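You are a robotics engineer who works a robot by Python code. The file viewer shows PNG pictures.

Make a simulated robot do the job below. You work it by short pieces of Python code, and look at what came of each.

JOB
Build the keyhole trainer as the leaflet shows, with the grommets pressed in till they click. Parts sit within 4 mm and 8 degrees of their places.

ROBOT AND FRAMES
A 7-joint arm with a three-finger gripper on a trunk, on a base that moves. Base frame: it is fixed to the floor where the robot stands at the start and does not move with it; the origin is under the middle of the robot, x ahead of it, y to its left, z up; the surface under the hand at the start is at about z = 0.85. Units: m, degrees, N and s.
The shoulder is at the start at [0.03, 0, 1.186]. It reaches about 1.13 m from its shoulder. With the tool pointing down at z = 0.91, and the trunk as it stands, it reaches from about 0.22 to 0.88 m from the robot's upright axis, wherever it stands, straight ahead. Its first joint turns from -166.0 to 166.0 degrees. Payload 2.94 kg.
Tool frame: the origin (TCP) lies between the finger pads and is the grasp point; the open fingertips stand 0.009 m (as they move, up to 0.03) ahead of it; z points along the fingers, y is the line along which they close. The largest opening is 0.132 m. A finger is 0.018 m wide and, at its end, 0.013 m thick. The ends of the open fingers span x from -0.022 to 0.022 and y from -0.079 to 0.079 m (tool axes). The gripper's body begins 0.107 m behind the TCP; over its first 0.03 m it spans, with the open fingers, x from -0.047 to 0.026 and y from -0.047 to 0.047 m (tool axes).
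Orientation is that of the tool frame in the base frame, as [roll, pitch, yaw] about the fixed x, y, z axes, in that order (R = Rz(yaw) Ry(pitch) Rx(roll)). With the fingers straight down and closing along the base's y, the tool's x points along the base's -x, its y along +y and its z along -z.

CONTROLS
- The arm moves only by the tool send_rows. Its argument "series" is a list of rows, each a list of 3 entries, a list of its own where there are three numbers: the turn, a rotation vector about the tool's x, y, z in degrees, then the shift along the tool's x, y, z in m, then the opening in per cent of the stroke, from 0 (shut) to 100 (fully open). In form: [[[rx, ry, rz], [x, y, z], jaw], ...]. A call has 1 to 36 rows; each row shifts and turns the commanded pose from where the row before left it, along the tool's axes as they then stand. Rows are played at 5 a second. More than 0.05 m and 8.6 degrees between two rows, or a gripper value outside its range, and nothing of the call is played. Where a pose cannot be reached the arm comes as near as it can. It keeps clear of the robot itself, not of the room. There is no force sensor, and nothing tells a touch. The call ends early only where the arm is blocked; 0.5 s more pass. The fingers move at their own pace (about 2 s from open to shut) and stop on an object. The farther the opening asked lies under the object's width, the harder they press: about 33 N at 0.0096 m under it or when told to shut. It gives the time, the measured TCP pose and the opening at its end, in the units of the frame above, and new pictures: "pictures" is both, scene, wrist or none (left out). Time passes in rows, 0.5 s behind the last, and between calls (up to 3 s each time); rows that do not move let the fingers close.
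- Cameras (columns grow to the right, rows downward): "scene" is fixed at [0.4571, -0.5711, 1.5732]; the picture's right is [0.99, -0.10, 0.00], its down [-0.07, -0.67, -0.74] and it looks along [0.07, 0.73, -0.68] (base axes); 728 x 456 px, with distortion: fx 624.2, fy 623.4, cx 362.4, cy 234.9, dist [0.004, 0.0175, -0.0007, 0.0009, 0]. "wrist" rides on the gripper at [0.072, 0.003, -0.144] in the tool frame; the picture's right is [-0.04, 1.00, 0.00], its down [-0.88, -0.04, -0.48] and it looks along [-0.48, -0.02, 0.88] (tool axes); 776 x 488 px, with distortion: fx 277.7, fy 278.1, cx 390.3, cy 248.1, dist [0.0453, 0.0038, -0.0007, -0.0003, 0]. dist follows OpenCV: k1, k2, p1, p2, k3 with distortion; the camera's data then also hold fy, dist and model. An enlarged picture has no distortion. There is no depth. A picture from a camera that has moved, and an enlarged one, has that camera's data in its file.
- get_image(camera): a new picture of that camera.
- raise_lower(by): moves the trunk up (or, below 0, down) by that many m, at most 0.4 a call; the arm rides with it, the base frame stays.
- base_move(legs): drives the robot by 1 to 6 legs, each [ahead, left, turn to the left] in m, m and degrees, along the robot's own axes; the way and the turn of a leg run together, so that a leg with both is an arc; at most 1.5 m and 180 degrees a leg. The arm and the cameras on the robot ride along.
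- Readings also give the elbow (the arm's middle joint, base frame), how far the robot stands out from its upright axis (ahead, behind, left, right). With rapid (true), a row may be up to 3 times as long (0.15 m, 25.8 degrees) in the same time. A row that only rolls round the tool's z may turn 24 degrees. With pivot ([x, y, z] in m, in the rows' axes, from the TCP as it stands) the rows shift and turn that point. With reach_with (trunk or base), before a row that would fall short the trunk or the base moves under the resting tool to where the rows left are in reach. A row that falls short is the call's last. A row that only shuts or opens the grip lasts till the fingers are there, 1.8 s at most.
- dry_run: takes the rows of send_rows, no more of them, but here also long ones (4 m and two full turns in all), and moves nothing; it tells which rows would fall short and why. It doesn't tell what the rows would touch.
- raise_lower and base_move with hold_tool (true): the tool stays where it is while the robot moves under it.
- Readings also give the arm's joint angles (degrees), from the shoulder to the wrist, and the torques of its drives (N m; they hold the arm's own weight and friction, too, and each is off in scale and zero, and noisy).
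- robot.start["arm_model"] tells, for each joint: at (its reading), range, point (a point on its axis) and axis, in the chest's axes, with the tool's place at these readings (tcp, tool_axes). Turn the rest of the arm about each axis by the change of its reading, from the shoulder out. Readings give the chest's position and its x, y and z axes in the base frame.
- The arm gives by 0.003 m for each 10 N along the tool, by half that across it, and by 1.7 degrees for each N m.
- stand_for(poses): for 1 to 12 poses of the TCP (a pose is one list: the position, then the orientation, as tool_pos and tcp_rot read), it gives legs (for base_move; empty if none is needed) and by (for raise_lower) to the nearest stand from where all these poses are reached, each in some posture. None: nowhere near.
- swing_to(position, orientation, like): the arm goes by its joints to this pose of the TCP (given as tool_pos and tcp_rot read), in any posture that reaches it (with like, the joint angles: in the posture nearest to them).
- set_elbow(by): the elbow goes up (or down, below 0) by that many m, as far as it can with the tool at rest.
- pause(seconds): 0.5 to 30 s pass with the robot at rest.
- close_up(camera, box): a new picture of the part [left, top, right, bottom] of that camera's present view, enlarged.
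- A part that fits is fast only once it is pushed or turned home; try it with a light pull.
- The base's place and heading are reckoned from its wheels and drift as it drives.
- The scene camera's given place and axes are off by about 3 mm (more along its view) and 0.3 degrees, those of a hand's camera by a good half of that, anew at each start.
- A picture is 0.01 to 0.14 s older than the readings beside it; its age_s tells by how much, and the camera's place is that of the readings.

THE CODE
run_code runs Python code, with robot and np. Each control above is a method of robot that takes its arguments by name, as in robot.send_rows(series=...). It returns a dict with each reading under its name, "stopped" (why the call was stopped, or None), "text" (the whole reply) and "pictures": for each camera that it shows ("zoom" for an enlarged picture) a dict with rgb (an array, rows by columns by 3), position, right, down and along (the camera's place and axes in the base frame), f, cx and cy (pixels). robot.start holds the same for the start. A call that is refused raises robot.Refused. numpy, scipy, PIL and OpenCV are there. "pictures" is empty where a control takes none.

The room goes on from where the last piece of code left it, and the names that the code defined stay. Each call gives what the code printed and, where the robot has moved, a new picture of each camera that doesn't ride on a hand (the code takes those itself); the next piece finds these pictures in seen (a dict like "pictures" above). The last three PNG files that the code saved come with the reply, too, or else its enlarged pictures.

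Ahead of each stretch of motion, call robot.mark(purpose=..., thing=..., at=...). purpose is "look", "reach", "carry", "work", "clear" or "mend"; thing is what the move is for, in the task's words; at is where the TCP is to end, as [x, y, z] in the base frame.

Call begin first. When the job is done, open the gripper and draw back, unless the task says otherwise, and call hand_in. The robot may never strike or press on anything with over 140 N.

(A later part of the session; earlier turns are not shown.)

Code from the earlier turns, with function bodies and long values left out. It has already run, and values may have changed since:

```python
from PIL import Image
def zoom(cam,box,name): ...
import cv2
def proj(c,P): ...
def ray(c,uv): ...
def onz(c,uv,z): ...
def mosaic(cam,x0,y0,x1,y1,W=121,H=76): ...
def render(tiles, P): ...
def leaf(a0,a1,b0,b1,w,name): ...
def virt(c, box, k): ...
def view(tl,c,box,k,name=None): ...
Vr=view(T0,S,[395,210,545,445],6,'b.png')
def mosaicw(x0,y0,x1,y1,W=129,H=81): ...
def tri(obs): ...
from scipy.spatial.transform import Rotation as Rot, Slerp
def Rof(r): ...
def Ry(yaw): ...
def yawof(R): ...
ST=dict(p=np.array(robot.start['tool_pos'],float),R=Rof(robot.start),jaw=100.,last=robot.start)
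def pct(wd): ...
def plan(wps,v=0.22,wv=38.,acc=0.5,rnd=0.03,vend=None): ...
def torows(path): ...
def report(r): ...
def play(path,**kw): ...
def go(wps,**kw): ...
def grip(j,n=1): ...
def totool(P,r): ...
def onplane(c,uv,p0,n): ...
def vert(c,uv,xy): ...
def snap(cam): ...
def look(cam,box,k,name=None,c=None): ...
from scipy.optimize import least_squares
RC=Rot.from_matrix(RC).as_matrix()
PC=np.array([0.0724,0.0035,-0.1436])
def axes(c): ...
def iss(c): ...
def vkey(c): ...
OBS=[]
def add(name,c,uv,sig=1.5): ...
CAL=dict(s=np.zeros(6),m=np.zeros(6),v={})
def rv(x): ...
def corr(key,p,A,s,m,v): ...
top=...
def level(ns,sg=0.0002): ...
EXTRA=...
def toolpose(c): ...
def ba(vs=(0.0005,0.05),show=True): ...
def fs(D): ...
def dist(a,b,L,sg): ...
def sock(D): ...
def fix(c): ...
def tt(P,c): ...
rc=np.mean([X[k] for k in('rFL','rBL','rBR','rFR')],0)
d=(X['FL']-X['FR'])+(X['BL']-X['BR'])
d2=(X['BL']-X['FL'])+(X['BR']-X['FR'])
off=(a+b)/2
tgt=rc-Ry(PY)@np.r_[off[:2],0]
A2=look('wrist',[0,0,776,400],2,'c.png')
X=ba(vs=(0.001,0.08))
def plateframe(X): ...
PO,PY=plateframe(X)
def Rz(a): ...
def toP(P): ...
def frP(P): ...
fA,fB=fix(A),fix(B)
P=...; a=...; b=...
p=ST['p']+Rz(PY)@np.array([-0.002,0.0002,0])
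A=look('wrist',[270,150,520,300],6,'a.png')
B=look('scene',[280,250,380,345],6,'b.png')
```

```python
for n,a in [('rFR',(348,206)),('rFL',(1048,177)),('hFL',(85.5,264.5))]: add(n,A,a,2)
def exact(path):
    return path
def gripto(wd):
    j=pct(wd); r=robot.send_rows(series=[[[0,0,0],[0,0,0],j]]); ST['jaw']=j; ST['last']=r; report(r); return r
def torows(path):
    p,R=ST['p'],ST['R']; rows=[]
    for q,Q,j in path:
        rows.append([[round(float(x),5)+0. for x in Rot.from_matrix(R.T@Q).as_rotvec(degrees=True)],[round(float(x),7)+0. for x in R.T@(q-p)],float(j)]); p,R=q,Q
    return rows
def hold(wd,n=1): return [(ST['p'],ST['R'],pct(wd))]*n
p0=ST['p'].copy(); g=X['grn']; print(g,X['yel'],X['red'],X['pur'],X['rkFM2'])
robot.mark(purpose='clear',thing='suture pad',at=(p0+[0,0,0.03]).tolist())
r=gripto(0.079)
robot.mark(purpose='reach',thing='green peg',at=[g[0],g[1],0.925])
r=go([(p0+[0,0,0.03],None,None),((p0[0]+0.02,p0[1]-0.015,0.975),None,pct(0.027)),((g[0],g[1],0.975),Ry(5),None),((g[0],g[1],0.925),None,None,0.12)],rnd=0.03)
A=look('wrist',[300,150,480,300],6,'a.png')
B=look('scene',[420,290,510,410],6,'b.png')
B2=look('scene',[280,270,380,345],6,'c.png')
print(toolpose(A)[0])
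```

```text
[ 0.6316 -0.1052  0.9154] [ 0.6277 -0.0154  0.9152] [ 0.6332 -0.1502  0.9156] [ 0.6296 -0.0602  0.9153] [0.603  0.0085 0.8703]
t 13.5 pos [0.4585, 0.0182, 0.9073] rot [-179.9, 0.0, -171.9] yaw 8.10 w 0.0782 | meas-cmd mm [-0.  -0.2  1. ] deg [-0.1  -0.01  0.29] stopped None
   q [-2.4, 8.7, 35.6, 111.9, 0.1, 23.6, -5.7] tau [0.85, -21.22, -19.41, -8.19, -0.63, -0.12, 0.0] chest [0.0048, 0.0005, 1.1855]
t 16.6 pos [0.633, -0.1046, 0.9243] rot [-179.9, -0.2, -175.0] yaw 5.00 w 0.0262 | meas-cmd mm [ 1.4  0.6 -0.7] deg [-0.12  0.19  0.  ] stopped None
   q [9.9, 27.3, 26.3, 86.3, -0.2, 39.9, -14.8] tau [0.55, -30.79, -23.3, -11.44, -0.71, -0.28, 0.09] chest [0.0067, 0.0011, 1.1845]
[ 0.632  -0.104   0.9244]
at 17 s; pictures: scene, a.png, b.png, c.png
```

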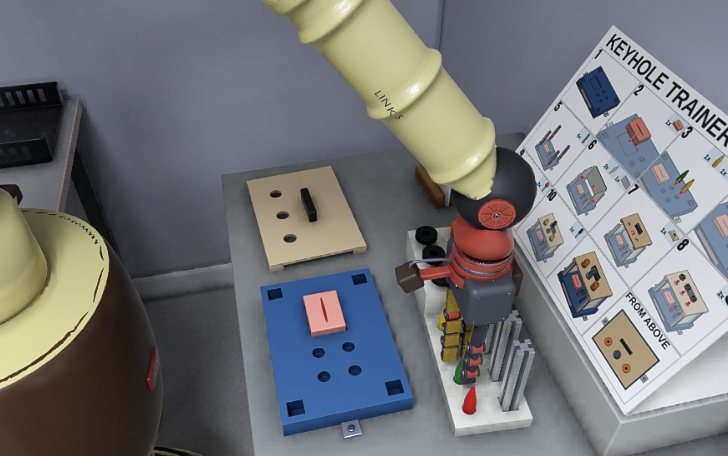

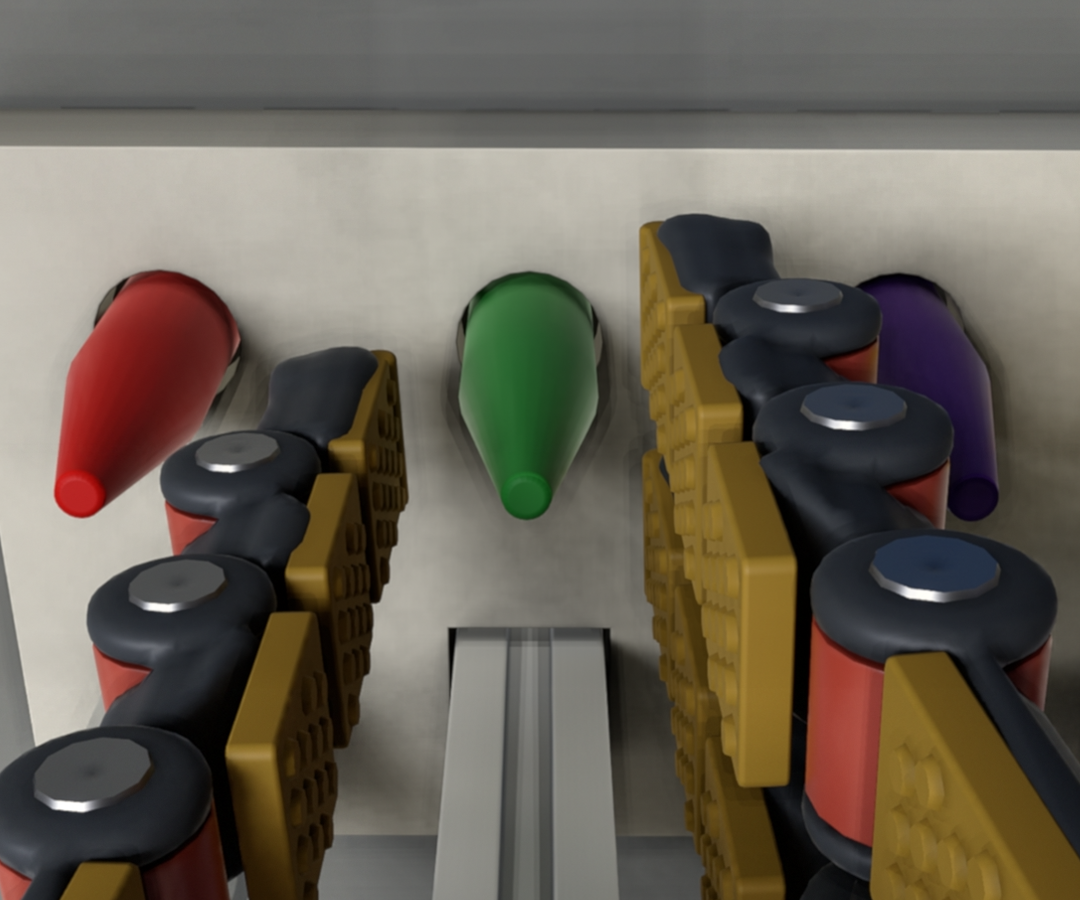

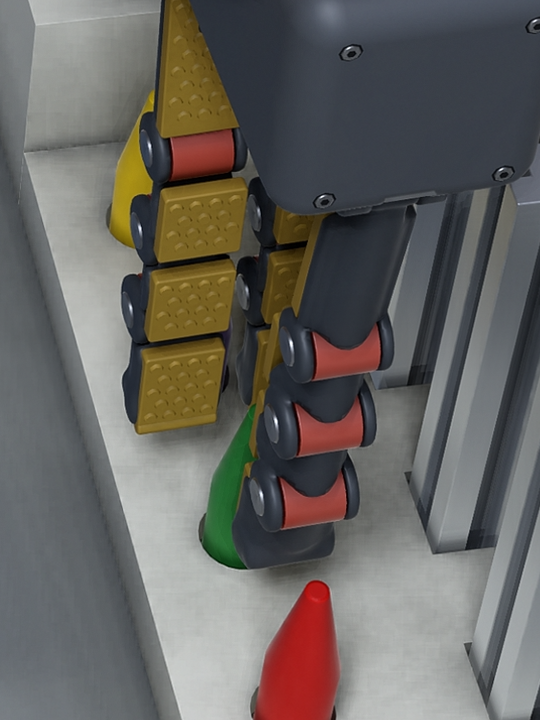

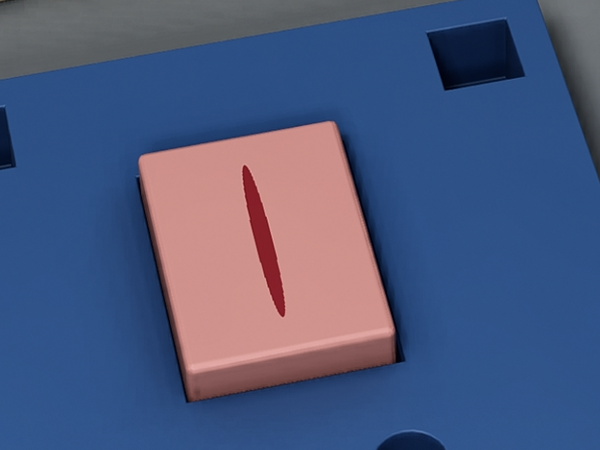

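```python
for n,a in [('red',(80,494)),('grn',(526,496)),('pur',(972,498))]: add(n,A,a,2)
add('f2d',A,(797,295),2); add('f2d',B,(129,308),2.5); add('f2t',A,(237,452),2); add('f2t',B,(258,497),2.5)
add('f2c',A,(642,229),2.5); add('f2c',B,(138,433),2)
from scipy.ndimage import map_coordinates, gaussian_filter, gaussian_filter1d
def segs(poly,n=12,closed=True,trim=0.08):
    poly=np.array(poly,float); P=[];T=[]
    for i in range(len(poly) if closed else len(poly)-1):
        a,b=poly[i],poly[(i+1)%len(poly)]
        for t in np.linspace(trim,1-trim,n): P.append(a+(b-a)*t); T.append((b-a)/np.linalg.norm(b-a))
    return np.array(P),np.array(T)
def rect(cx,cy,hx,hy,z=0,n=10,cw=False):
    q=[(cx-hx,cy-hy,z),(cx+hx,cy-hy,z),(cx+hx,cy+hy,z),(cx-hx,cy+hy,z)]
    return segs(q[::-1] if cw else q,n)
def circ(cx,cy,r_,z=0,n=32,cw=False):
    a=np.linspace(0,2*np.pi,n,endpoint=False)
    return np.stack([cx+r_*np.cos(a),cy+r_*np.sin(a),z+0*a],1),np.stack([-np.sin(a),np.cos(a),0*a],1)*(-1 if cw else 1)
def cat(L): return np.concatenate([l[0] for l in L]),np.concatenate([l[1] for l in L])
HOLES=dict(red=(-0.021,-0.022),grn=(0.021,-0.022),yel=(0.021,-0.062),pur=(-0.021,-0.062))
SOCK=dict(FL=(-0.065,0.1),BL=(0.065,0.1),BR=(0.065,-0.1),FR=(-0.065,-0.1))
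def platemodel(holes=HOLES,socks=SOCK):
    return cat([rect(0,0,0.0848,0.1198,n=40)]+[rect(*v_,0.0105,0.0105,cw=True) for v_ in socks.values()]+[circ(*v_,0.0085,cw=True) for v_ in holes.values()])
def findedges(V,c,P,T,rng,test=None,minc=3.0):
    im=V.setdefault('_f',gaussian_filter(V['rgb'].astype(np.float32),(0.8,0.8,0)))
    uv=proj(c,P); t=proj(c,P+T*1e-4)-uv; t/=np.linalg.norm(t,axis=1,keepdims=True)+1e-12
    n=np.stack([t[:,1],-t[:,0]],1)     # left of the tangent as seen from above
    s=np.arange(-rng-4,rng+4.01,0.5); H,W=im.shape[:2]
    prof=0
    for o in(-1.5,0,1.5):
        Q=uv[:,None]+n[:,None]*s[None,:,None]+t[:,None]*o
        prof=prof+np.stack([map_coordinates(im[...,k],[Q[...,1],Q[...,0]],order=1,mode='nearest') for k in range(3)],-1)/3
    g=np.linalg.norm(np.gradient(prof,axis=1),axis=2)*2
    g[:,:8]=0; g[:,-8:]=0
    i=np.argmax(g*np.exp(-0.5*(s/(rng*1.2))**2),1); ar=np.arange(len(P)); i=np.clip(i,8,len(s)-9)
    a,b,cc=g[ar,i-1],g[ar,i],g[ar,i+1]; d=s[i]+0.5*np.clip(0.5*(a-cc)/(a-2*b+cc-1e-9),-1,1)
    ok=(b>minc)&(i>8)&(i<len(s)-9)&(uv[:,0]>rng+4)&(uv[:,0]<W-rng-4)&(uv[:,1]>rng+4)&(uv[:,1]<H-rng-4)&((P-c['position'])@c['along']>0.02)&(prof.sum(2).min(1)>3)
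    if test is not None: ok&=test(prof[ar,i+7],prof[ar,i-7])
    return uv+n*d[:,None],n,ok
def isblue(L,R_): return (L[:,2]>1.25*L[:,0])&(L[:,2]>45)&(L[:,2]>L[:,1]*1.1)
def camv(V,v_):
    p,A_=corr(vkey(V),V['position'],axes(V),CAL['s'],CAL['m'],v_)
    d=dict(V); d.update(position=p,right=A_[:,0],down=A_[:,1],along=A_[:,2]); return d
def draw(V,c,pts,name,col=(255,255,0),extra=None):
    im=V['rgb'].copy()
    for q in proj(c,pts):
        if np.all(np.abs(q)<1e4): cv2.circle(im,(int(round(q[0]*8)),int(round(q[1]*8))),10,col,-1,cv2.LINE_AA,3)
    if extra is not None:
        for q in extra: cv2.circle(im,(int(round(q[0]*8)),int(round(q[1]*8))),10,(255,0,0),-1,cv2.LINE_AA,3)
    Image.fromarray(im).save(name)
def fitview(V,P,T,test=isblue,name=None,rngs=(12,6,3,3),ps=(0.001,0.1)):
    x=CAL['v'].get(vkey(V),np.zeros(6)).copy(); k=V['f']/277.7/3
    for rg in rngs:
        q,n,ok=findedges(V,camv(V,x),P,T,max(2.5,rg*k),test)
        def f(x): return np.r_[((proj(camv(V,x),P[ok])-q[ok])*n[ok]).sum(1)/(0.7*k)]
        def g(x):
            e=f(x); return np.r_[np.sign(e)*np.sqrt(2*np.log1p(e*e/2))*0.6,x[:3]/ps[0],x[3:]/np.radians(ps[1])]
        if rg==rngs[0]:
            sol=least_squares(lambda x:np.r_[f(x)/4,x[:3]/ps[0],x[3:]/np.radians(ps[1])],x,x_scale=1e-3,loss='soft_l1')
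        else: sol=least_squares(g,x,x_scale=1e-3)
        x=sol.x
    sd=np.sqrt(np.diag(np.linalg.inv(sol.jac.T@sol.jac))); un=np.r_[[1000]*3,[57.3]*3]
    print('fit n',ok.sum(),'med',np.median(abs(f(x))).round(2),'v',np.round(x*un,2),'sd',np.round(sd*un,2))
    CAL['v'][vkey(V)]=x
    if name: draw(V,camv(V,x),P[ok],name,extra=q[ok])
    return x
def fitplate(V,holes=HOLES,socks=SOCK,**kw):
    P,T=platemodel(holes,socks); return fitview(V,frP(P),T@Rz(PY).T,**kw)
X=ba(vs=(0.001,0.08)); PO,PY=plateframe(X); print(PO,PY)
fA=fix(A)
for k in('grn','f2d','f2t','f2c'): print(k,X[k],tt(X[k],A))
print('hole',tt(onz(fA,(529,340),0.8703),A))
fitplate(A2,name='a.png')
```

```text
cost 38.1 rms 0.29 scene [ 1.41 -2.22  0.99  0.01  0.29  0.12] +- [1.67 1.28 1.86 0.08 0.1  0.11]
mount [-0.17  1.62  0.39 -0.02  0.   -0.05] +- [0.55 0.65 1.59 0.08 0.1  0.12]
 view [0.4276 0.0175 1.2472] [-1.16  0.64 -0.83  0.02 -0.    0.03]
 view [0.5378 0.1926 1.0725] [ 0.47  0.01  0.07 -0.02 -0.03 -0.04]
 view [0.5514 0.2168 1.0482] [-0.16  0.26  0.48  0.   -0.   -0.  ]
 view [0.5508 0.2144 1.0287] [-0.07 -0.04 -0.28 -0.   -0.    0.  ]
 view [0.551  0.2184 1.0261] [-0.32 -0.99 -0.53 -0.    0.   -0.01]
 view [0.3877 0.0111 1.0597] [1.12 1.01 0.95 0.   0.01 0.05]
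 view [0.3877 0.011  1.0509] [-0.15  0.51 -0.22  0.01  0.   -0.02]
 view [ 0.5598 -0.1064  1.0681] [ 0.11 -1.14  0.25 -0.    0.   -0.  ]
[ 0.4642 -0.0239  0.8784] 7.747111595920308
grn [ 0.6317 -0.1048  0.9155] [[0.0004 0.0004 0.0092]]
f2d [ 0.6065 -0.0814  0.9244] [[0.0234 0.0258 0.0002]]
f2t [ 0.6242 -0.1321  0.9244] [[ 0.0103 -0.0262  0.0003]]
f2c [ 0.6091 -0.0938  0.8962] [[0.0219 0.0134 0.0284]]
hole [[0.0006 0.0004 0.0543]]
fit n 339 med 0.45 v [ 1.08  1.03  0.91  0.03 -0.12  0.01] sd [0.04 0.06 0.06 0.03 0.03 0.02]
at 17 s; pictures: a.png
```

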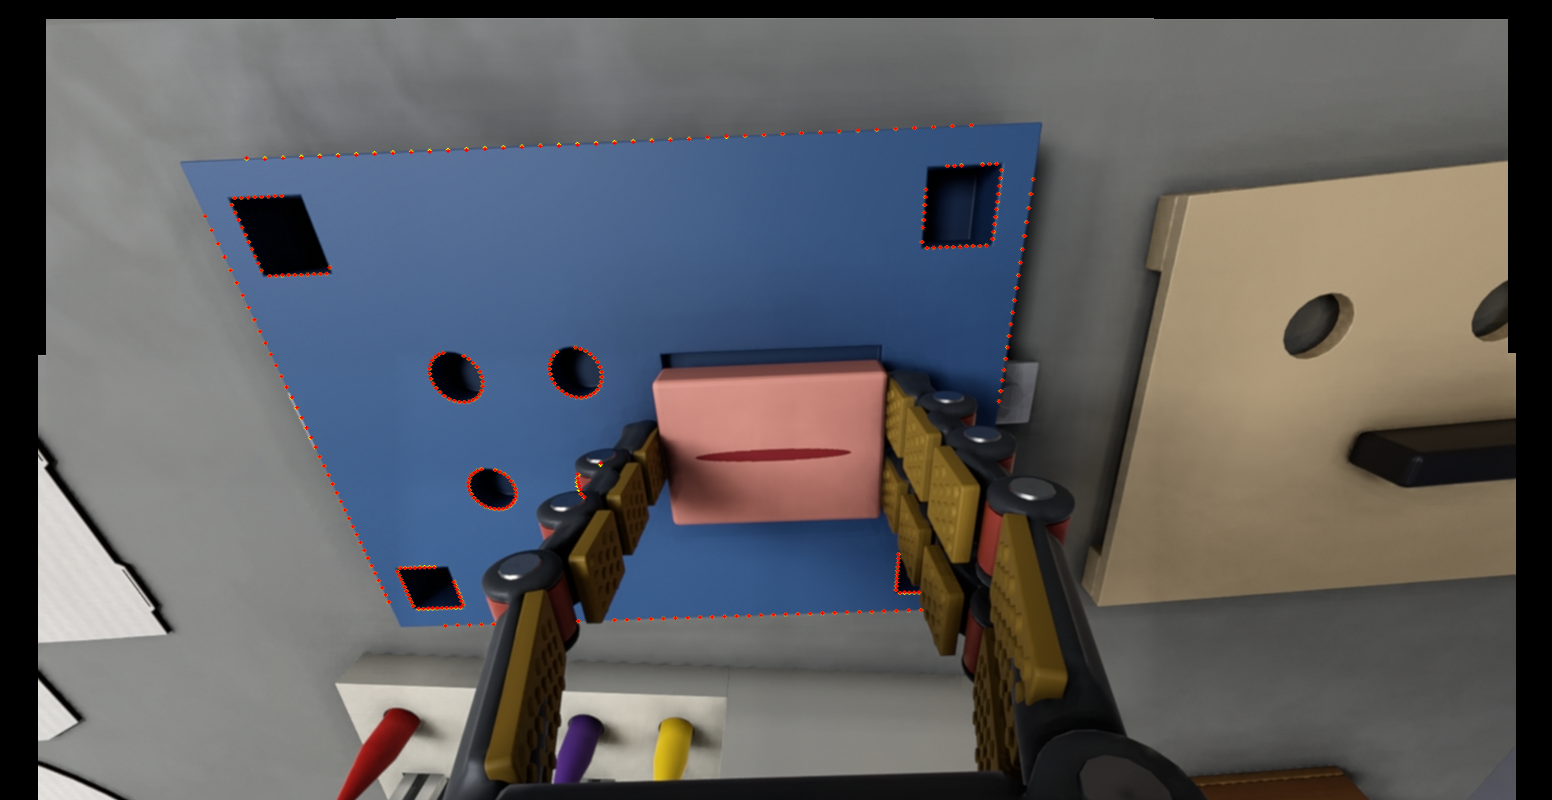

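```python
p=ST['p']+ST['R']@np.array([0.0004,0.0004,0.0228])
robot.mark(purpose='reach',thing='green peg',at=p.tolist())
r=go([(p,None,pct(0.022))],v=0.07)
r=gripto(0.0095)
A=look('wrist',[300,150,480,300],6,'a.png')
B=look('scene',[420,310,510,410],6,'b.png')
print(toolpose(A)[0])
```

```text
t 17.7 pos [0.6327, -0.1051, 0.9011] rot [-179.9, -0.3, -175.0] yaw 5.00 w 0.0217 | meas-cmd mm [ 1.6 -0.3 -1.1] deg [-0.13  0.29  0.  ] stopped None
   q [9.9, 29.0, 27.1, 85.7, -0.3, 38.1, -14.7] tau [0.16, -31.51, -23.03, -10.98, -0.73, -0.29, -0.01] chest [0.0068, 0.0011, 1.1845]
t 18.4 pos [0.6326, -0.1049, 0.9015] rot [-179.8, -0.3, -175.0] yaw 5.00 w 0.0145 | meas-cmd mm [ 1.5 -0.1 -0.7] deg [-0.23  0.28  0.  ] stopped None
   q [9.9, 29.0, 27.1, 85.7, -0.3, 38.2, -14.7] tau [1.04, -31.43, -23.37, -10.62, -0.71, -0.29, 0.04] chest [0.0067, 0.0011, 1.1845]
[ 0.6322 -0.1052  0.9022]
at 18 s; pictures: scene, a.png, b.png
```

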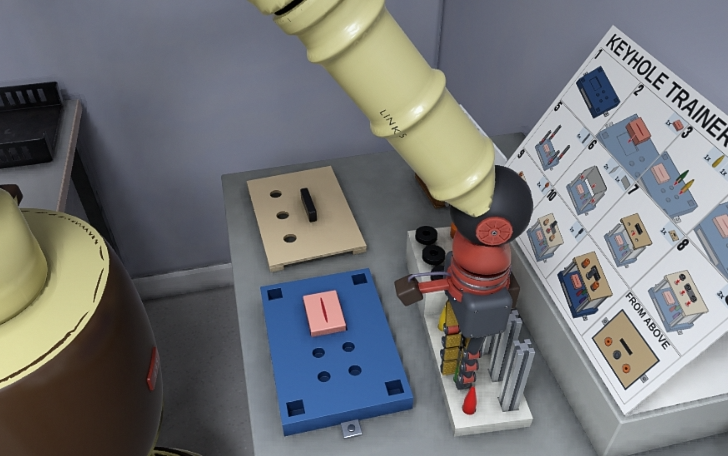

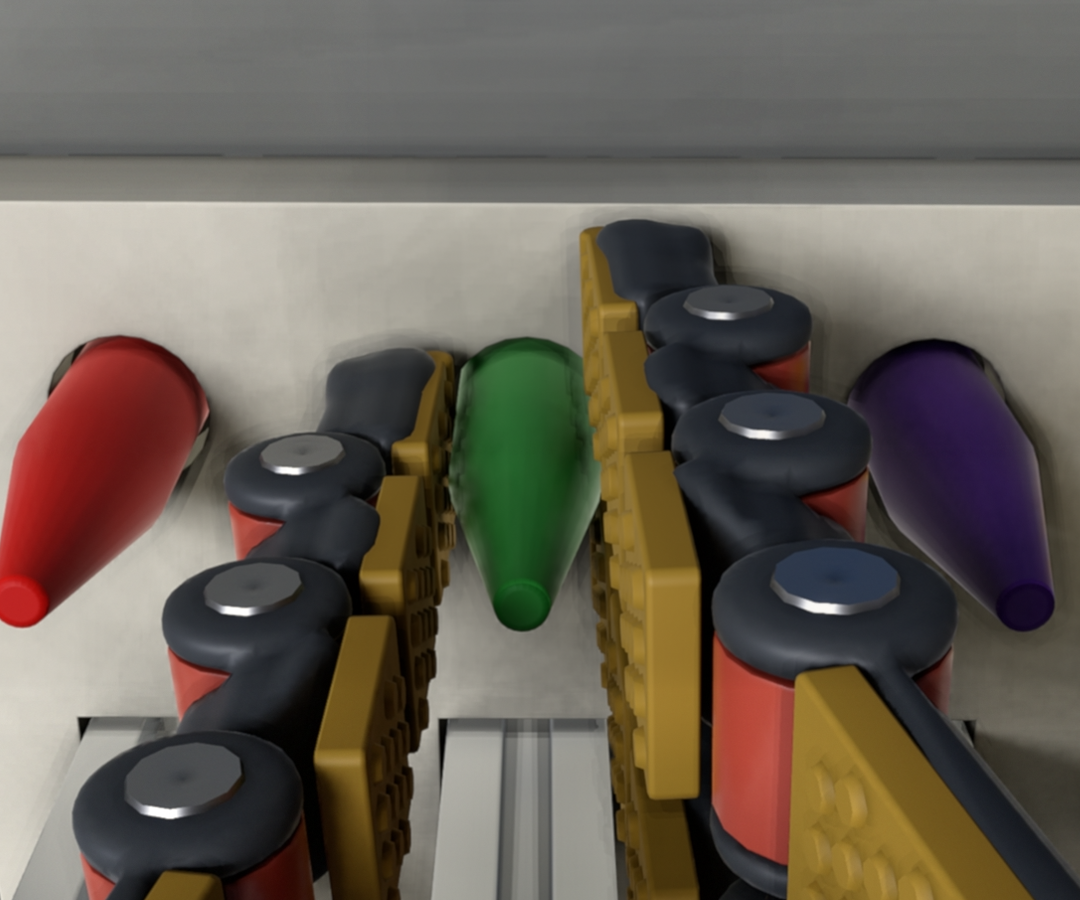

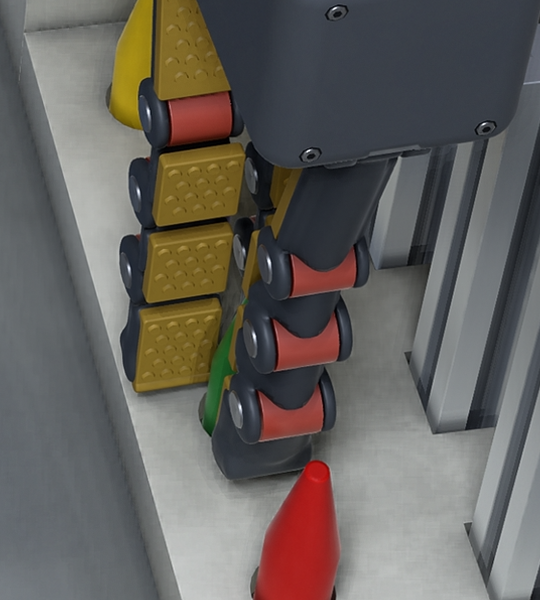

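```python
Apick=A
for n,a in [('red',(21,602)),('pur',(1025,606))]: add(n,A,a,2)
p0=ST['p'].copy(); h=frP([*HOLES['grn'],0]); tgt=np.array([h[0]-0.0001,h[1]-0.0007,0.929])
robot.mark(purpose='carry',thing='green peg',at=tgt.tolist())
r=go([(p0+[0,0,0.02],None,None,0.06),(p0+[0,0,0.06],None,None),((tgt[0],tgt[1],0.962),Ry(PY),None),(tgt,None,None,0.1)],rnd=0.025)
A=look('wrist',[310,170,470,300],6,'a.png')
B=look('scene',[305,295,390,385],6,'b.png')
A2=look('wrist',[100,20,700,340],3)
fitplate(A2); print(toolpose(A)[0]+CAL['v'][vkey(A)][:3]-ST['p'])
```

```text
t 20.8 pos [0.4875, -0.0445, 0.9282] rot [180.0, -0.2, -171.9] yaw 8.10 w 0.0145 | meas-cmd mm [-0.4 -1.  -0.8] deg [-0.03  0.2   0.35] stopped None
   q [5.7, 9.5, 33.9, 107.8, 0.2, 28.7, -13.8] tau [0.58, -22.93, -20.27, -9.31, -0.79, -0.28, -0.02] chest [0.0053, 0.0007, 1.1855]
fit n 380 med 0.38 v [-0.11  0.26  0.77  0.15 -0.1  -0.03] sd [0.04 0.06 0.04 0.03 0.04 0.01]
[ 0.0005 -0.0009 -0.0007]
at 21 s; pictures: scene, a.png, b.png
```

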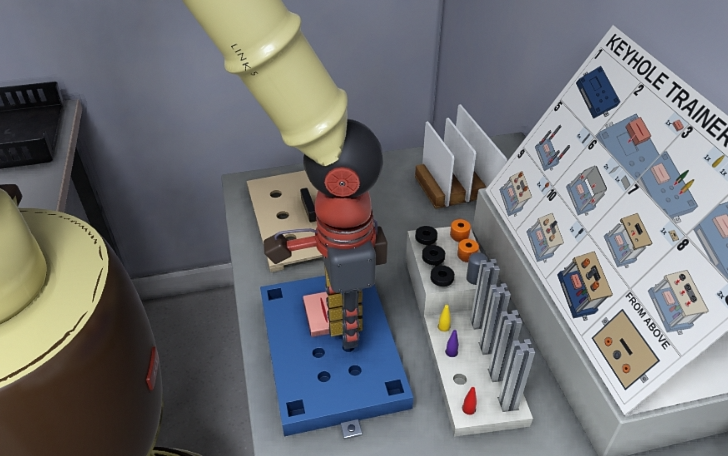

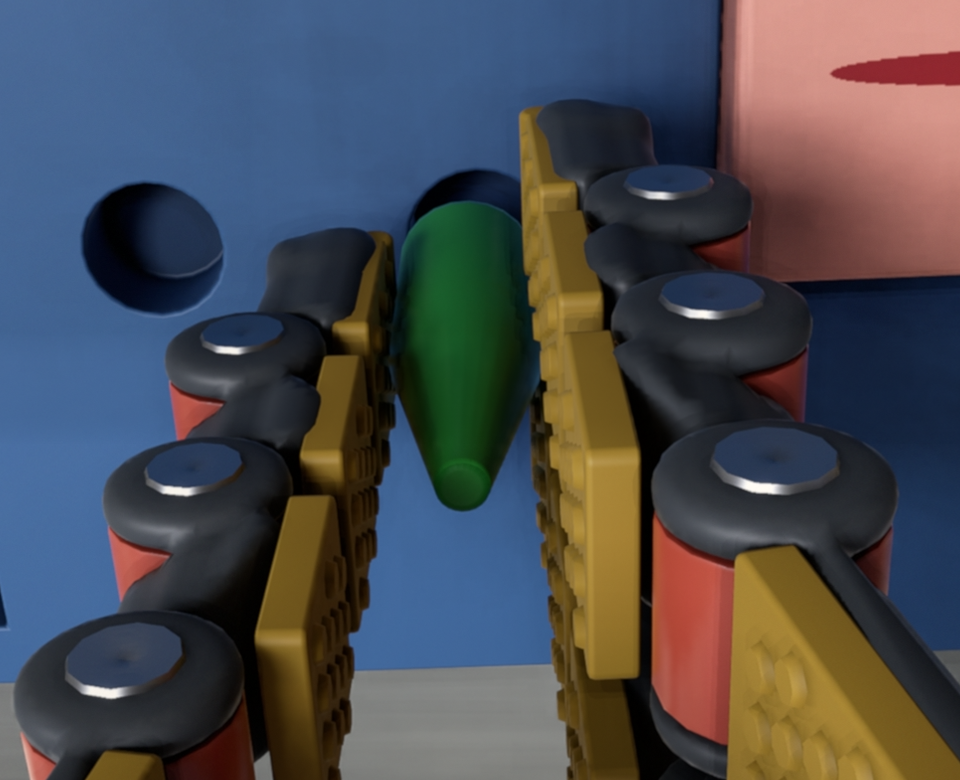

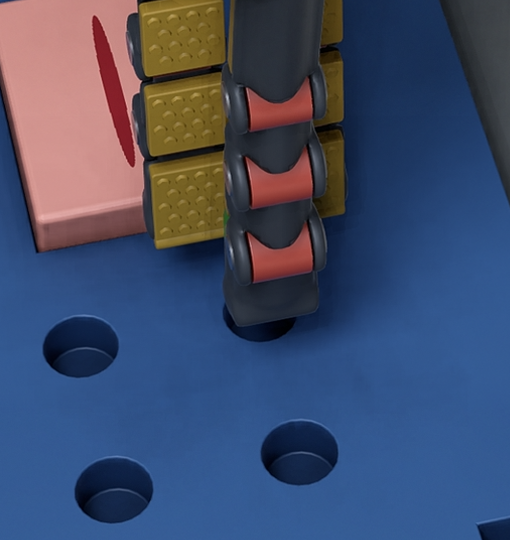

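```python
fitview_cache=dict(CAL['v'])
def truetool(c):
    p,R=toolpose(c); v=CAL['v'].get(vkey(c),np.zeros(6)); return p+v[:3],rv(v[3:])@R
def toolcam(V):
    """camera of a wrist view expressed in the tool frame"""
    m=CAL['m']; A_=rv(m[3:])@RC; d=dict(V); d.update(position=PC+m[:3],right=A_[:,0],down=A_[:,1],along=A_[:,2]); return d
X=ba(vs=(0.001,0.08),show=False); CAL['v'][vkey(A)]=fitview_cache[vkey(A)]
PO,PY=plateframe(X); print(PO,PY); fitplate(A2)
tip=tt(onz(fix(Apick),(522,606),X['grn'][2]),Apick)[0]; print('tip in tool',tip, 'vertical in tool at pick',truetool(Apick)[1].T@[0,0,-1],'now',truetool(A)[1].T@[0,0,-1])
ax=truetool(Apick)[1].T@[0,0,-1]
tc=toolcam(A)
rim=onplane(tc,[(463,201)],tip+ax*0.055+[0.008,0,0],np.array([1.,0,0]))[0]; print('rim',rim,'length',rim[2]-tip[2])
# shank silhouettes
print('sides',onz(tc,[(401,255),(391,355),(540,362)],0.03)[:,1], onz(tc,[(391,355),(540,362)],0.014)[:,1])
pt,Rt=truetool(A); bot=pt+Rt@(tip+ax*(rim[2]-tip[2])); print('bottom in plate',toP(bot)*1000)
P,T=cat([circ(*HOLES['grn'],0.0085),circ(*toP(bot)[:2],0.008,z=toP(bot)[2])]); draw(A,fix(A),frP(P),'a.png')
```

```text
[ 0.4642 -0.0239  0.8784] 7.753994945933137
fit n 380 med 0.38 v [-0.05  0.25  0.68  0.14 -0.1  -0.03] sd [0.04 0.06 0.04 0.03 0.04 0.01]
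tip in tool [-0.0001  0.0002 -0.0127] vertical in tool at pick [-0.0053  0.0022  1.    ] now [-0.0012 -0.0048  1.    ]
rim [0.0076 0.0001 0.0416] length 0.05424876171584299
sides [-0.0067 -0.0087  0.0083] [-0.0074  0.008 ]
bottom in plate [ 21.5112 -23.127    8.329 ]
at 21 s; pictures: a.png
```

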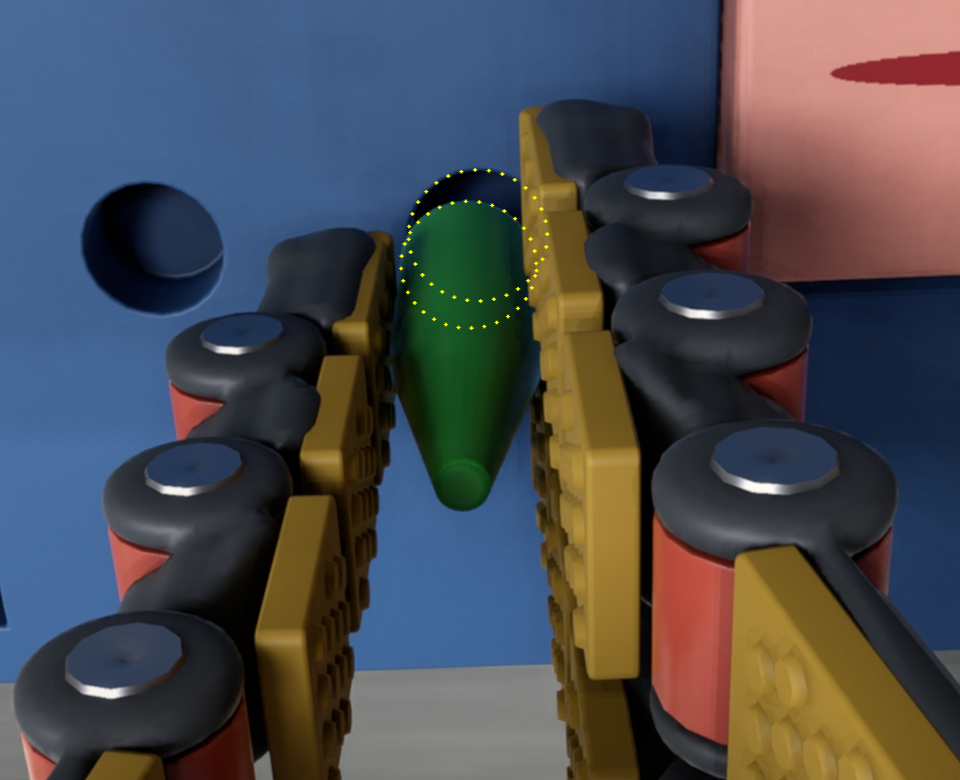

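```python
def insert(dxy,d1,d2,v=0.025,R=None):
    p=ST['p']+Rz(PY)@np.array([dxy[0],dxy[1],0]); R=ST['R'] if R is None else R
    path=[(p-[0,0,d1*0.5],R,ST['jaw']),(p-[0,0,d1],R,ST['jaw'])]
    n=max(1,int(np.ceil((d2-d1)/(v*0.2))))
    path+=[(p-[0,0,d1+(d2-d1)*(i+1)/n],R,ST['jaw']) for i in range(n)]
    return path
path=insert((-0.0005,0.0013),0.004,0.018)
robot.mark(purpose='carry',thing='green peg',at=path[-1][0].tolist())
r=play(path)
A=look('wrist',[310,170,470,300],6,'a.png')
A2=look('wrist',[100,20,700,340],3)
fitplate(A2); print(truetool(A)[0]-ST['p'], toP(truetool(A)[0]+truetool(A)[1]@[-0.0004,0.0002,0.0416])*1000)
```

```text
t 22.1 pos [0.4886, -0.0414, 0.9103] rot [-179.9, -0.2, -171.9] yaw 8.10 w 0.0145 | meas-cmd mm [ 1.4  0.9 -0.7] deg [-0.13  0.18  0.35] stopped None
   q [5.3, 10.9, 34.9, 107.3, 0.0, 26.8, -13.3] tau [0.1, -23.23, -19.4, -8.38, -0.46, -0.15, -0.11] chest [0.0052, 0.0004, 1.1856]
fit n 366 med 0.4 v [ 0.24  0.69  2.35  0.14 -0.14 -0.04] sd [0.03 0.05 0.04 0.03 0.03 0.01]
[ 0.001  -0.0002  0.0008] [ 21.5417 -21.3875  -8.1448]
at 22 s; pictures: scene, a.png
```

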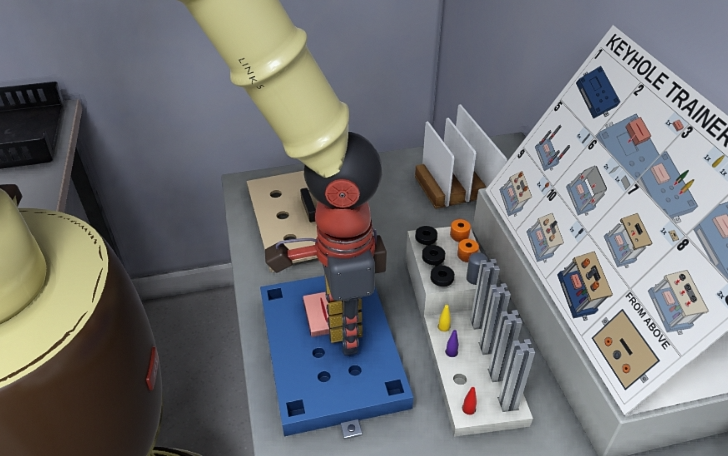

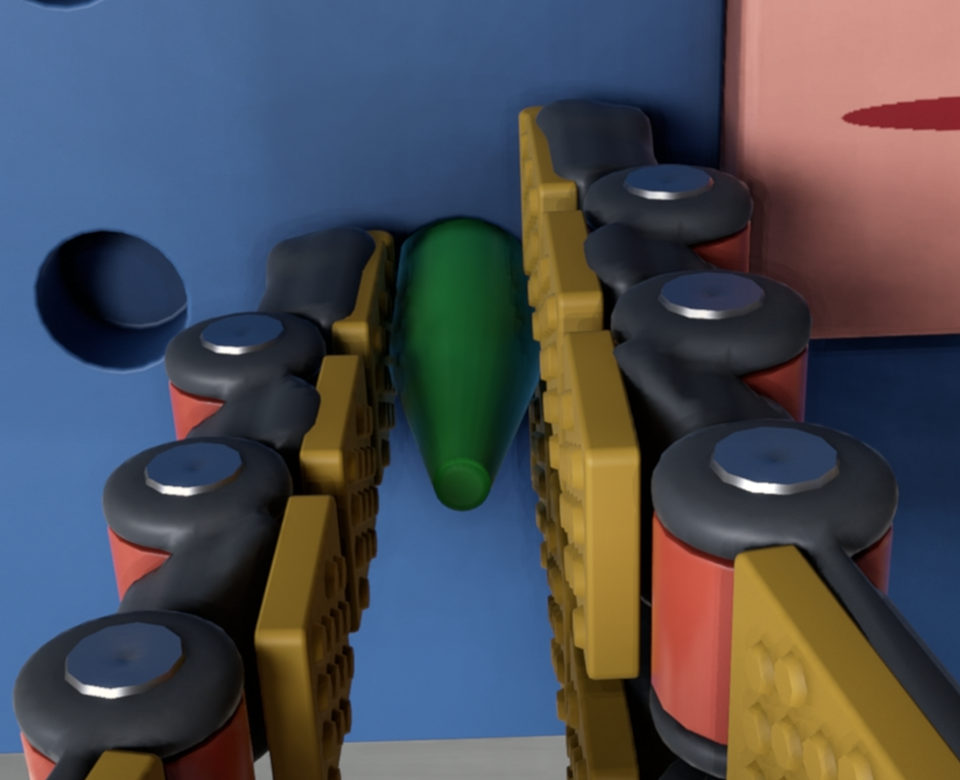

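```python
p0=ST['p'].copy(); g=X['yel']; print(g,X['rkFM'],X['p1'])
robot.mark(purpose='clear',thing='green peg',at=(p0+[0,0,0.05]).tolist())
r=gripto(0.023)
tgt=np.array([g[0]-0.0012,g[1],0.927])
robot.mark(purpose='reach',thing='yellow peg',at=tgt.tolist())
path=plan([(p0+[0,0,0.045],None,None,0.15),(p0+[0.01,0,0.07],Ry(15),None),((0.60,-0.02,0.98),Ry(110),None),((tgt[0],tgt[1],0.97),None,None,0.12),(tgt,None,None,0.08)],rnd=0.02,wv=41)
print(len(path),robot.dry_run(series=torows(path))['text'])
r=play(path)
A=look('wrist',[290,150,490,320],6,'a.png')
B=look('scene',[400,230,510,350],6,'b.png')
print(toolpose(A)[0])
```

```text
[ 0.6279 -0.0151  0.9153] [0.6031 0.0094 0.9161] [ 0.6797 -0.0126  0.9894]
t 22.8 pos [0.4863, -0.0411, 0.9089] rot [-179.9, -0.2, -172.1] yaw 7.90 w 0.0231 | meas-cmd mm [-0.9  1.2 -2.1] deg [-0.13  0.18  0.15] stopped None
   q [5.2, 11.0, 35.0, 107.2, -0.1, 26.7, -13.1] tau [0.98, -22.46, -20.01, -8.92, -0.56, -0.1, -0.06] chest [0.0051, 0.0008, 1.1855]
20 every row is in reach
t 28.0 pos [0.6267, -0.0167, 0.9261] rot [-180.0, -0.1, -70.1] yaw 109.90 w 0.0231 | meas-cmd mm [-0.  -1.6 -0.9] deg [-0.09 -0.03 -0.1 ] stopped None
   q [1.6, 25.1, 28.1, 87.8, -0.2, 38.5, -111.4] tau [1.08, -30.12, -22.82, -10.71, -0.74, -0.11, -0.07] chest [0.0063, 0.0005, 1.1882]
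[ 0.6281 -0.0171  0.9263]
at 28 s; pictures: scene, a.png, b.png
```

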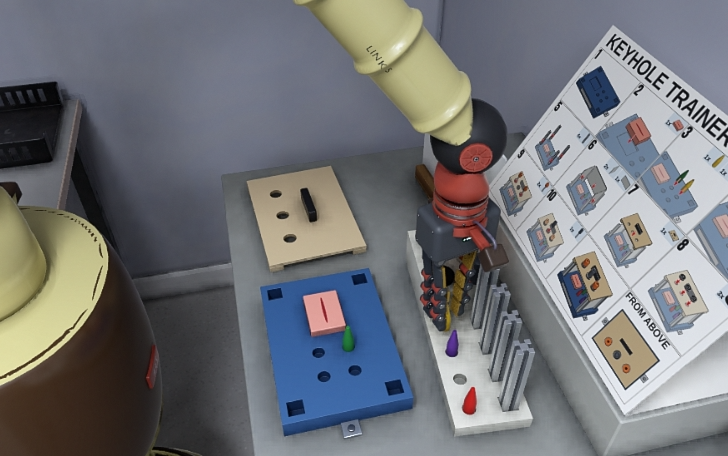

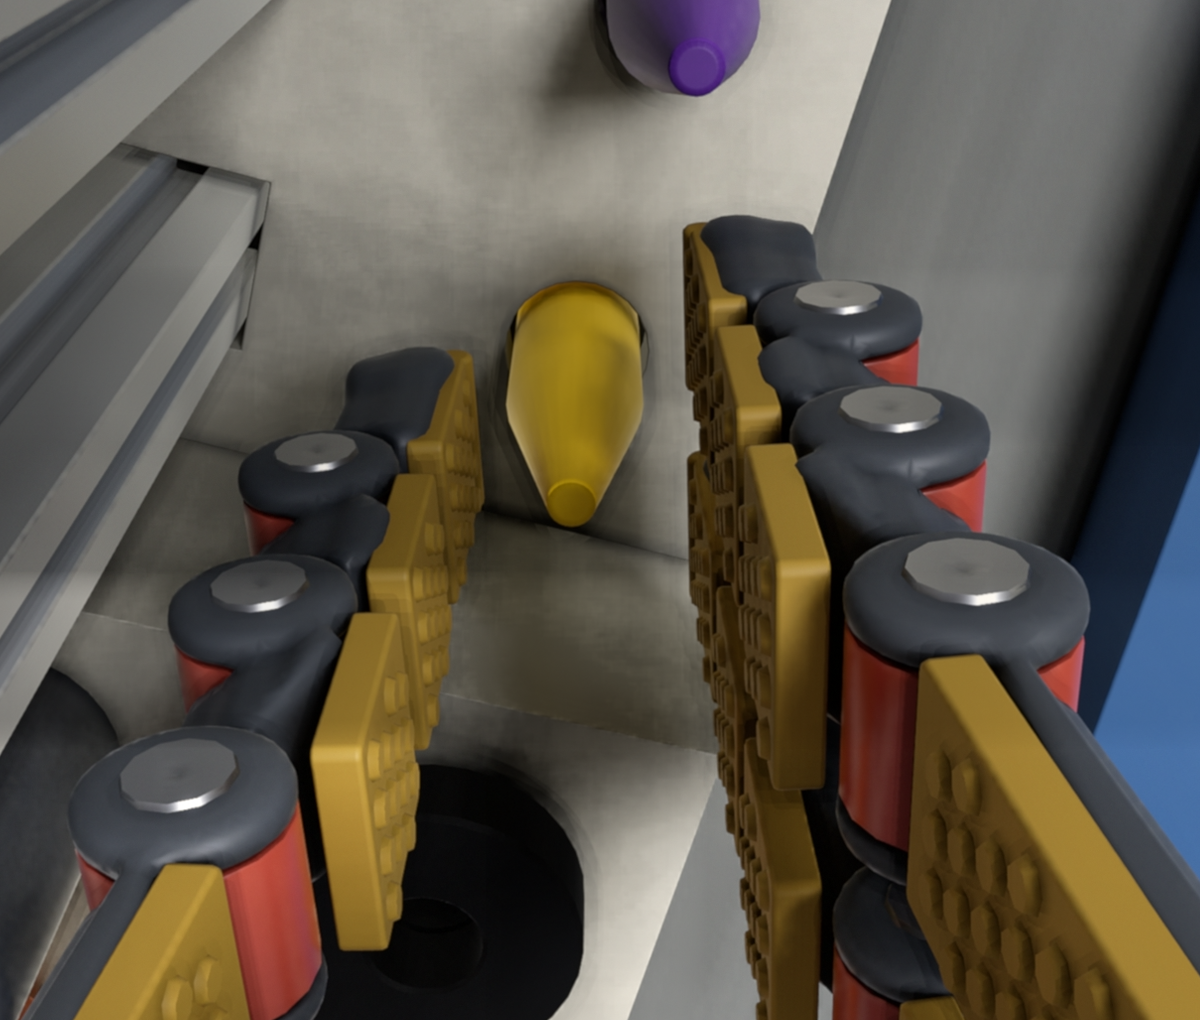

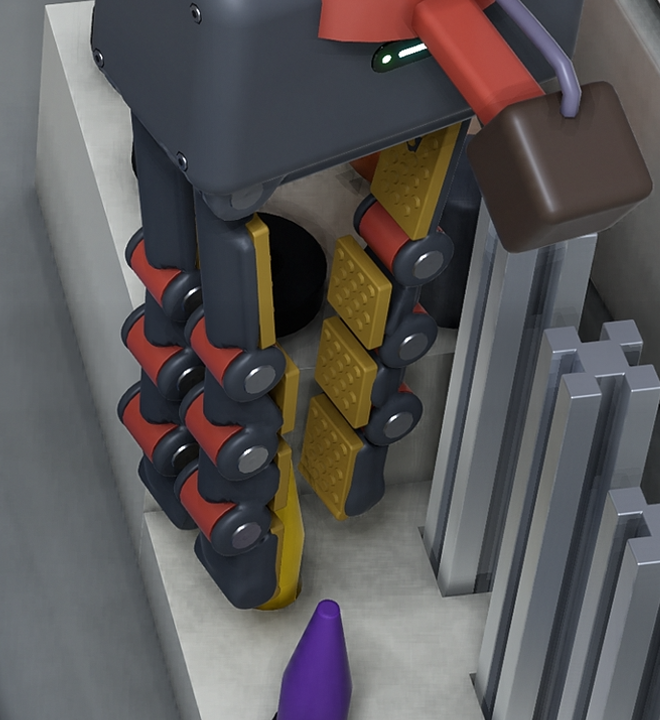

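```python
for n,a in [('yel',(571,503)),('pur',(697,69))]: add(n,A,a,2)
for n,a,b in [('f3d',(838,296),(246,535)),('f3t',(314,451),(398,426)),('f3d3',(967,568),(257,379)),('f3t3',(178,773),(428,262)),('f3tc',(470,355),(341,516))]: add(n,A,a,2); add(n,B,b,2)
add('p1s',A,(271,182),2); add('p1s',B,(442,596),2); add('p1s',Vr,(473,717),2)
k3=vkey(A); k2=[o[1] for o in OBS if o[0]=='f2d' and o[1]!='S'][0]
def fs3(D):
    t=lambda n,k=k3:D['_t'](k,D[n])
    return np.array([(t('f3d')[1]+t('f3t')[1])/2/0.0004,(t('f3d')[0]-t('f3t')[0]-0.013)/0.0005,(t('f3d')[0]-t('f2d',k2)[0])/0.0002,(t('f3t')[0]-t('f2t',k2)[0])/0.0002,(t('f3d')[2]-t('f2d',k2)[2]+0.0004)/0.0003])
EXTRA.append(fs3)
X=ba(vs=(0.001,0.1)); PO,PY=plateframe(X); print(PO,PY)
for k in('yel','f3d','f3t','f3d3','f3t3','f3tc','p1s'): print(k,X[k],tt(X[k],A))
print('block edge',tt(onz(fix(A),[(445,693),(712,755)],X['rkFM'][2]),A), 'hole',tt(onz(fix(A),(578,351),X['rkFM2'][2]),A))
print(truetool(A)[0]-ST['p'])
```

```text
cost 41.8 rms 0.28 scene [ 1.89 -2.49  0.8   0.03  0.29  0.14] +- [1.49 1.13 1.84 0.08 0.09 0.1 ]
mount [-0.41  1.74  0.31 -0.02  0.03 -0.06] +- [0.49 0.4  1.58 0.09 0.1  0.11]
 view [0.4276 0.0175 1.2472] [-1.04  0.56 -0.9   0.03 -0.01  0.03]
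 view [0.5378 0.1926 1.0725] [ 0.61 -0.04 -0.01 -0.02 -0.05 -0.05]
 view [0.5514 0.2168 1.0482] [-0.08  0.23  0.5   0.   -0.01 -0.  ]
 view [0.5508 0.2144 1.0287] [ 0.02 -0.08 -0.3  -0.    0.    0.  ]
 view [0.551  0.2184 1.0261] [-0.28 -1.04 -0.51 -0.    0.01 -0.01]
 view [0.3877 0.0111 1.0597] [1.19 0.92 0.85 0.01 0.01 0.06]
 view [0.3877 0.011  1.0509] [-0.1   0.44 -0.29  0.01  0.   -0.02]
 view [ 0.5598 -0.1064  1.0681] [ 0.33 -1.2  -0.09  0.    0.01 -0.01]
 view [ 0.5605 -0.1076  1.0462] [-0.36  0.03  0.39 -0.01 -0.    0.01]
 view [ 0.6492 -0.0858  1.0702] [-0.49  0.46  0.27 -0.02 -0.    0.  ]
[ 0.4644 -0.0238  0.8783] 7.767467028507061
yel [ 0.6281 -0.0149  0.9152] [[-0.0015 -0.0011  0.0114]]
f3d [ 0.6128 -0.0469  0.9271] [[ 0.0234  0.0242 -0.0005]]
f3t [ 0.654  -0.018   0.9265] [[ 0.0102 -0.0244  0.0001]]
f3d3 [ 0.6112 -0.047   0.9788] [[ 0.0232  0.0257 -0.0522]]
f3t3 [ 0.6547 -0.0186  0.9807] [[ 0.0113 -0.0248 -0.0541]]
f3tc [ 0.6419 -0.022   0.9012] [[ 0.0098 -0.0116  0.0255]]
p1s [ 0.6694 -0.0245  0.8709] [[ 0.0214 -0.0367  0.0558]]
block edge [[-0.0233 -0.0159  0.0104]
 [-0.0325  0.013   0.0103]] hole [[-0.0016 -0.001   0.0562]]
[ 0.0009 -0.0015 -0.0004]
at 28 s; pictures: none, as the robot has not moved
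```

```python
p=ST['p']+ST['R']@np.array([-0.0015,-0.0011,0.0243])
robot.mark(purpose='reach',thing='yellow peg',at=p.tolist())
r=go([(p,None,None)],v=0.05)
r=gripto(0.0095)
Apick=A=look('wrist',[290,150,490,320],6,'a.png')
B=look('scene',[400,230,510,350],6,'b.png')
print(toolpose(A)[0])
```

```text
t 29.0 pos [0.627, -0.0118, 0.9031] rot [179.9, -0.1, -70.1] yaw 109.90 w 0.0231 | meas-cmd mm [-0.2  1.5  0.4] deg [-0.13  0.06 -0.1 ] stopped None
   q [1.3, 27.0, 29.1, 87.2, -0.2, 36.4, -111.1] tau [1.4, -30.44, -23.13, -10.16, -0.65, -0.32, -0.03] chest [0.0065, 0.0005, 1.1882]
t 30.6 pos [0.6268, -0.0122, 0.9033] rot [179.9, -0.2, -70.0] yaw 110.00 w 0.0151 | meas-cmd mm [-0.4  1.1  0.6] deg [-0.22  0.03 -0.  ] stopped None
   q [1.3, 27.1, 29.0, 87.1, -0.3, 36.6, -110.9] tau [1.3, -29.93, -22.35, -10.49, -0.71, -0.16, 0.02] chest [0.0062, 0.0005, 1.1883]
[ 0.629  -0.0141  0.9018]
at 31 s; pictures: scene, a.png, b.png
```

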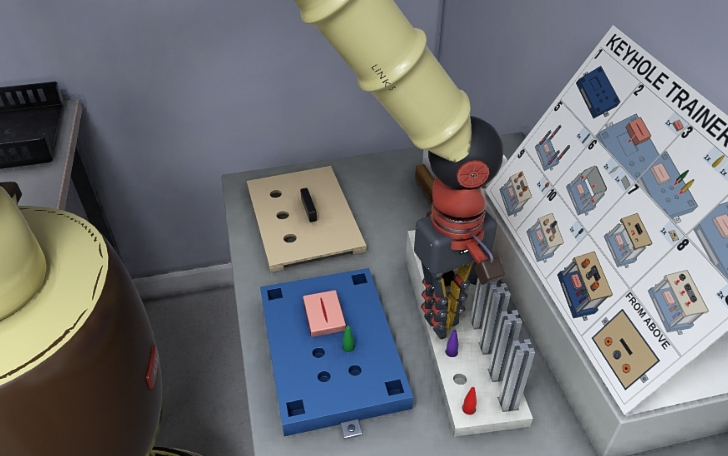

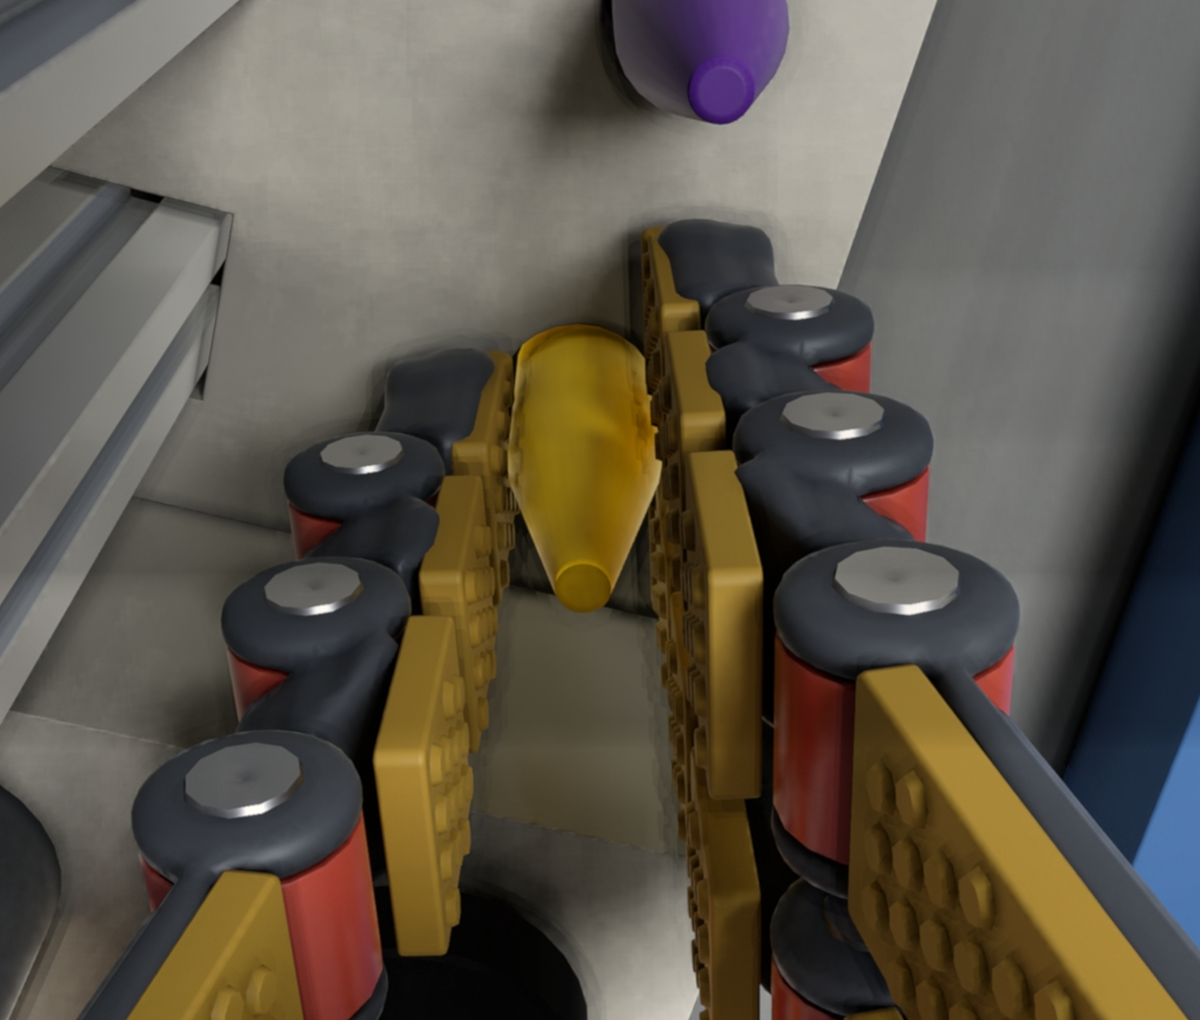

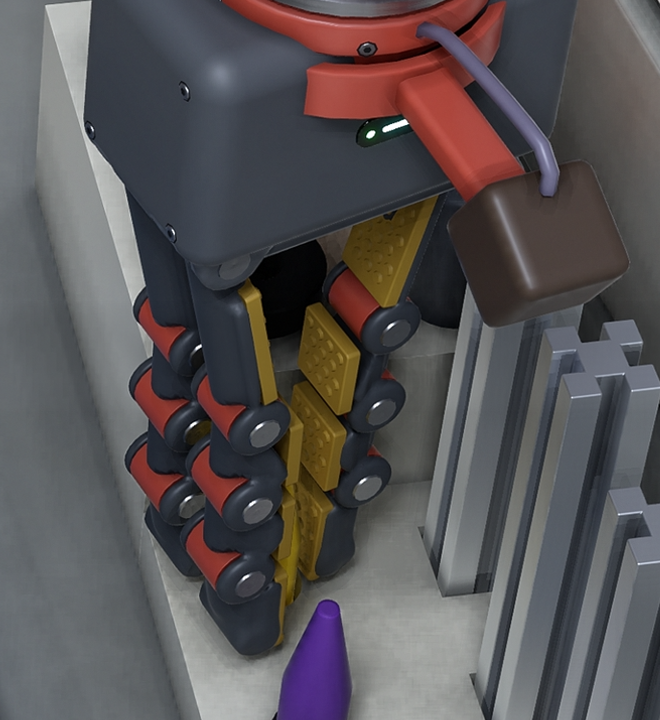

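```python
add('pur',A,(721,91),2); add('p1s',A,(234,213),2)
for n,a,b in [('f4d',(789,301),(250,585)),('f4t',(361,453),(367,488))]: add(n,A,a,2); add(n,B,b,2)
X=ba(vs=(0.001,0.1),show=False); PO,PY=plateframe(X)
tip=tt(onz(fix(Apick),(583,586),X['yel'][2]),Apick)[0]; print('tip',tip,truetool(A)[0]-ST['p'])
p0=ST['p'].copy(); h=frP([*HOLES['yel'],0]); tgt=np.array([h[0]+0.0002,h[1]+0.0002,0.929])
robot.mark(purpose='carry',thing='yellow peg',at=tgt.tolist())
r=go([(p0+[0,0,0.02],None,None,0.06),(p0+[0,0,0.065],None,None,0.15),((0.60,-0.03,0.975),Ry(100),None),((tgt[0],tgt[1],0.972),Ry(PY),None),(tgt,None,None,0.1)],rnd=0.02,wv=41)
def hoverpeg(name,holes):
    global A,A2
    A=look('wrist',[310,170,470,300],6,'a.png')
    A2=look('wrist',[100,20,700,340],3)
    fitplate(A2,holes=holes); print('act-cmd',truetool(A)[0]-ST['p'])
hoverpeg('yel',{k:HOLES[k] for k in('red','pur')})
```

```text
tip [ 0.0016  0.0006 -0.0129] [ 0.0005 -0.0004 -0.0005]
t 35.1 pos [0.4944, -0.0817, 0.9282] rot [-179.8, 0.0, -172.2] yaw 7.80 w 0.0151 | meas-cmd mm [ 0.2  0.5 -0.8] deg [-0.2  -0.03  0.01] stopped None
   q [10.1, 10.3, 34.8, 105.4, -0.2, 29.1, -17.8] tau [0.77, -23.19, -20.5, -8.62, -0.74, -0.16, -0.01] chest [0.0055, -0.0001, 1.1885]
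fit n 297 med 0.3 v [ 0.63  0.5  -0.21  0.15 -0.15 -0.1 ] sd [0.05 0.06 0.08 0.04 0.03 0.01]
act-cmd [ 0.001  -0.0012 -0.0001]
at 35 s; pictures: scene, a.png
```

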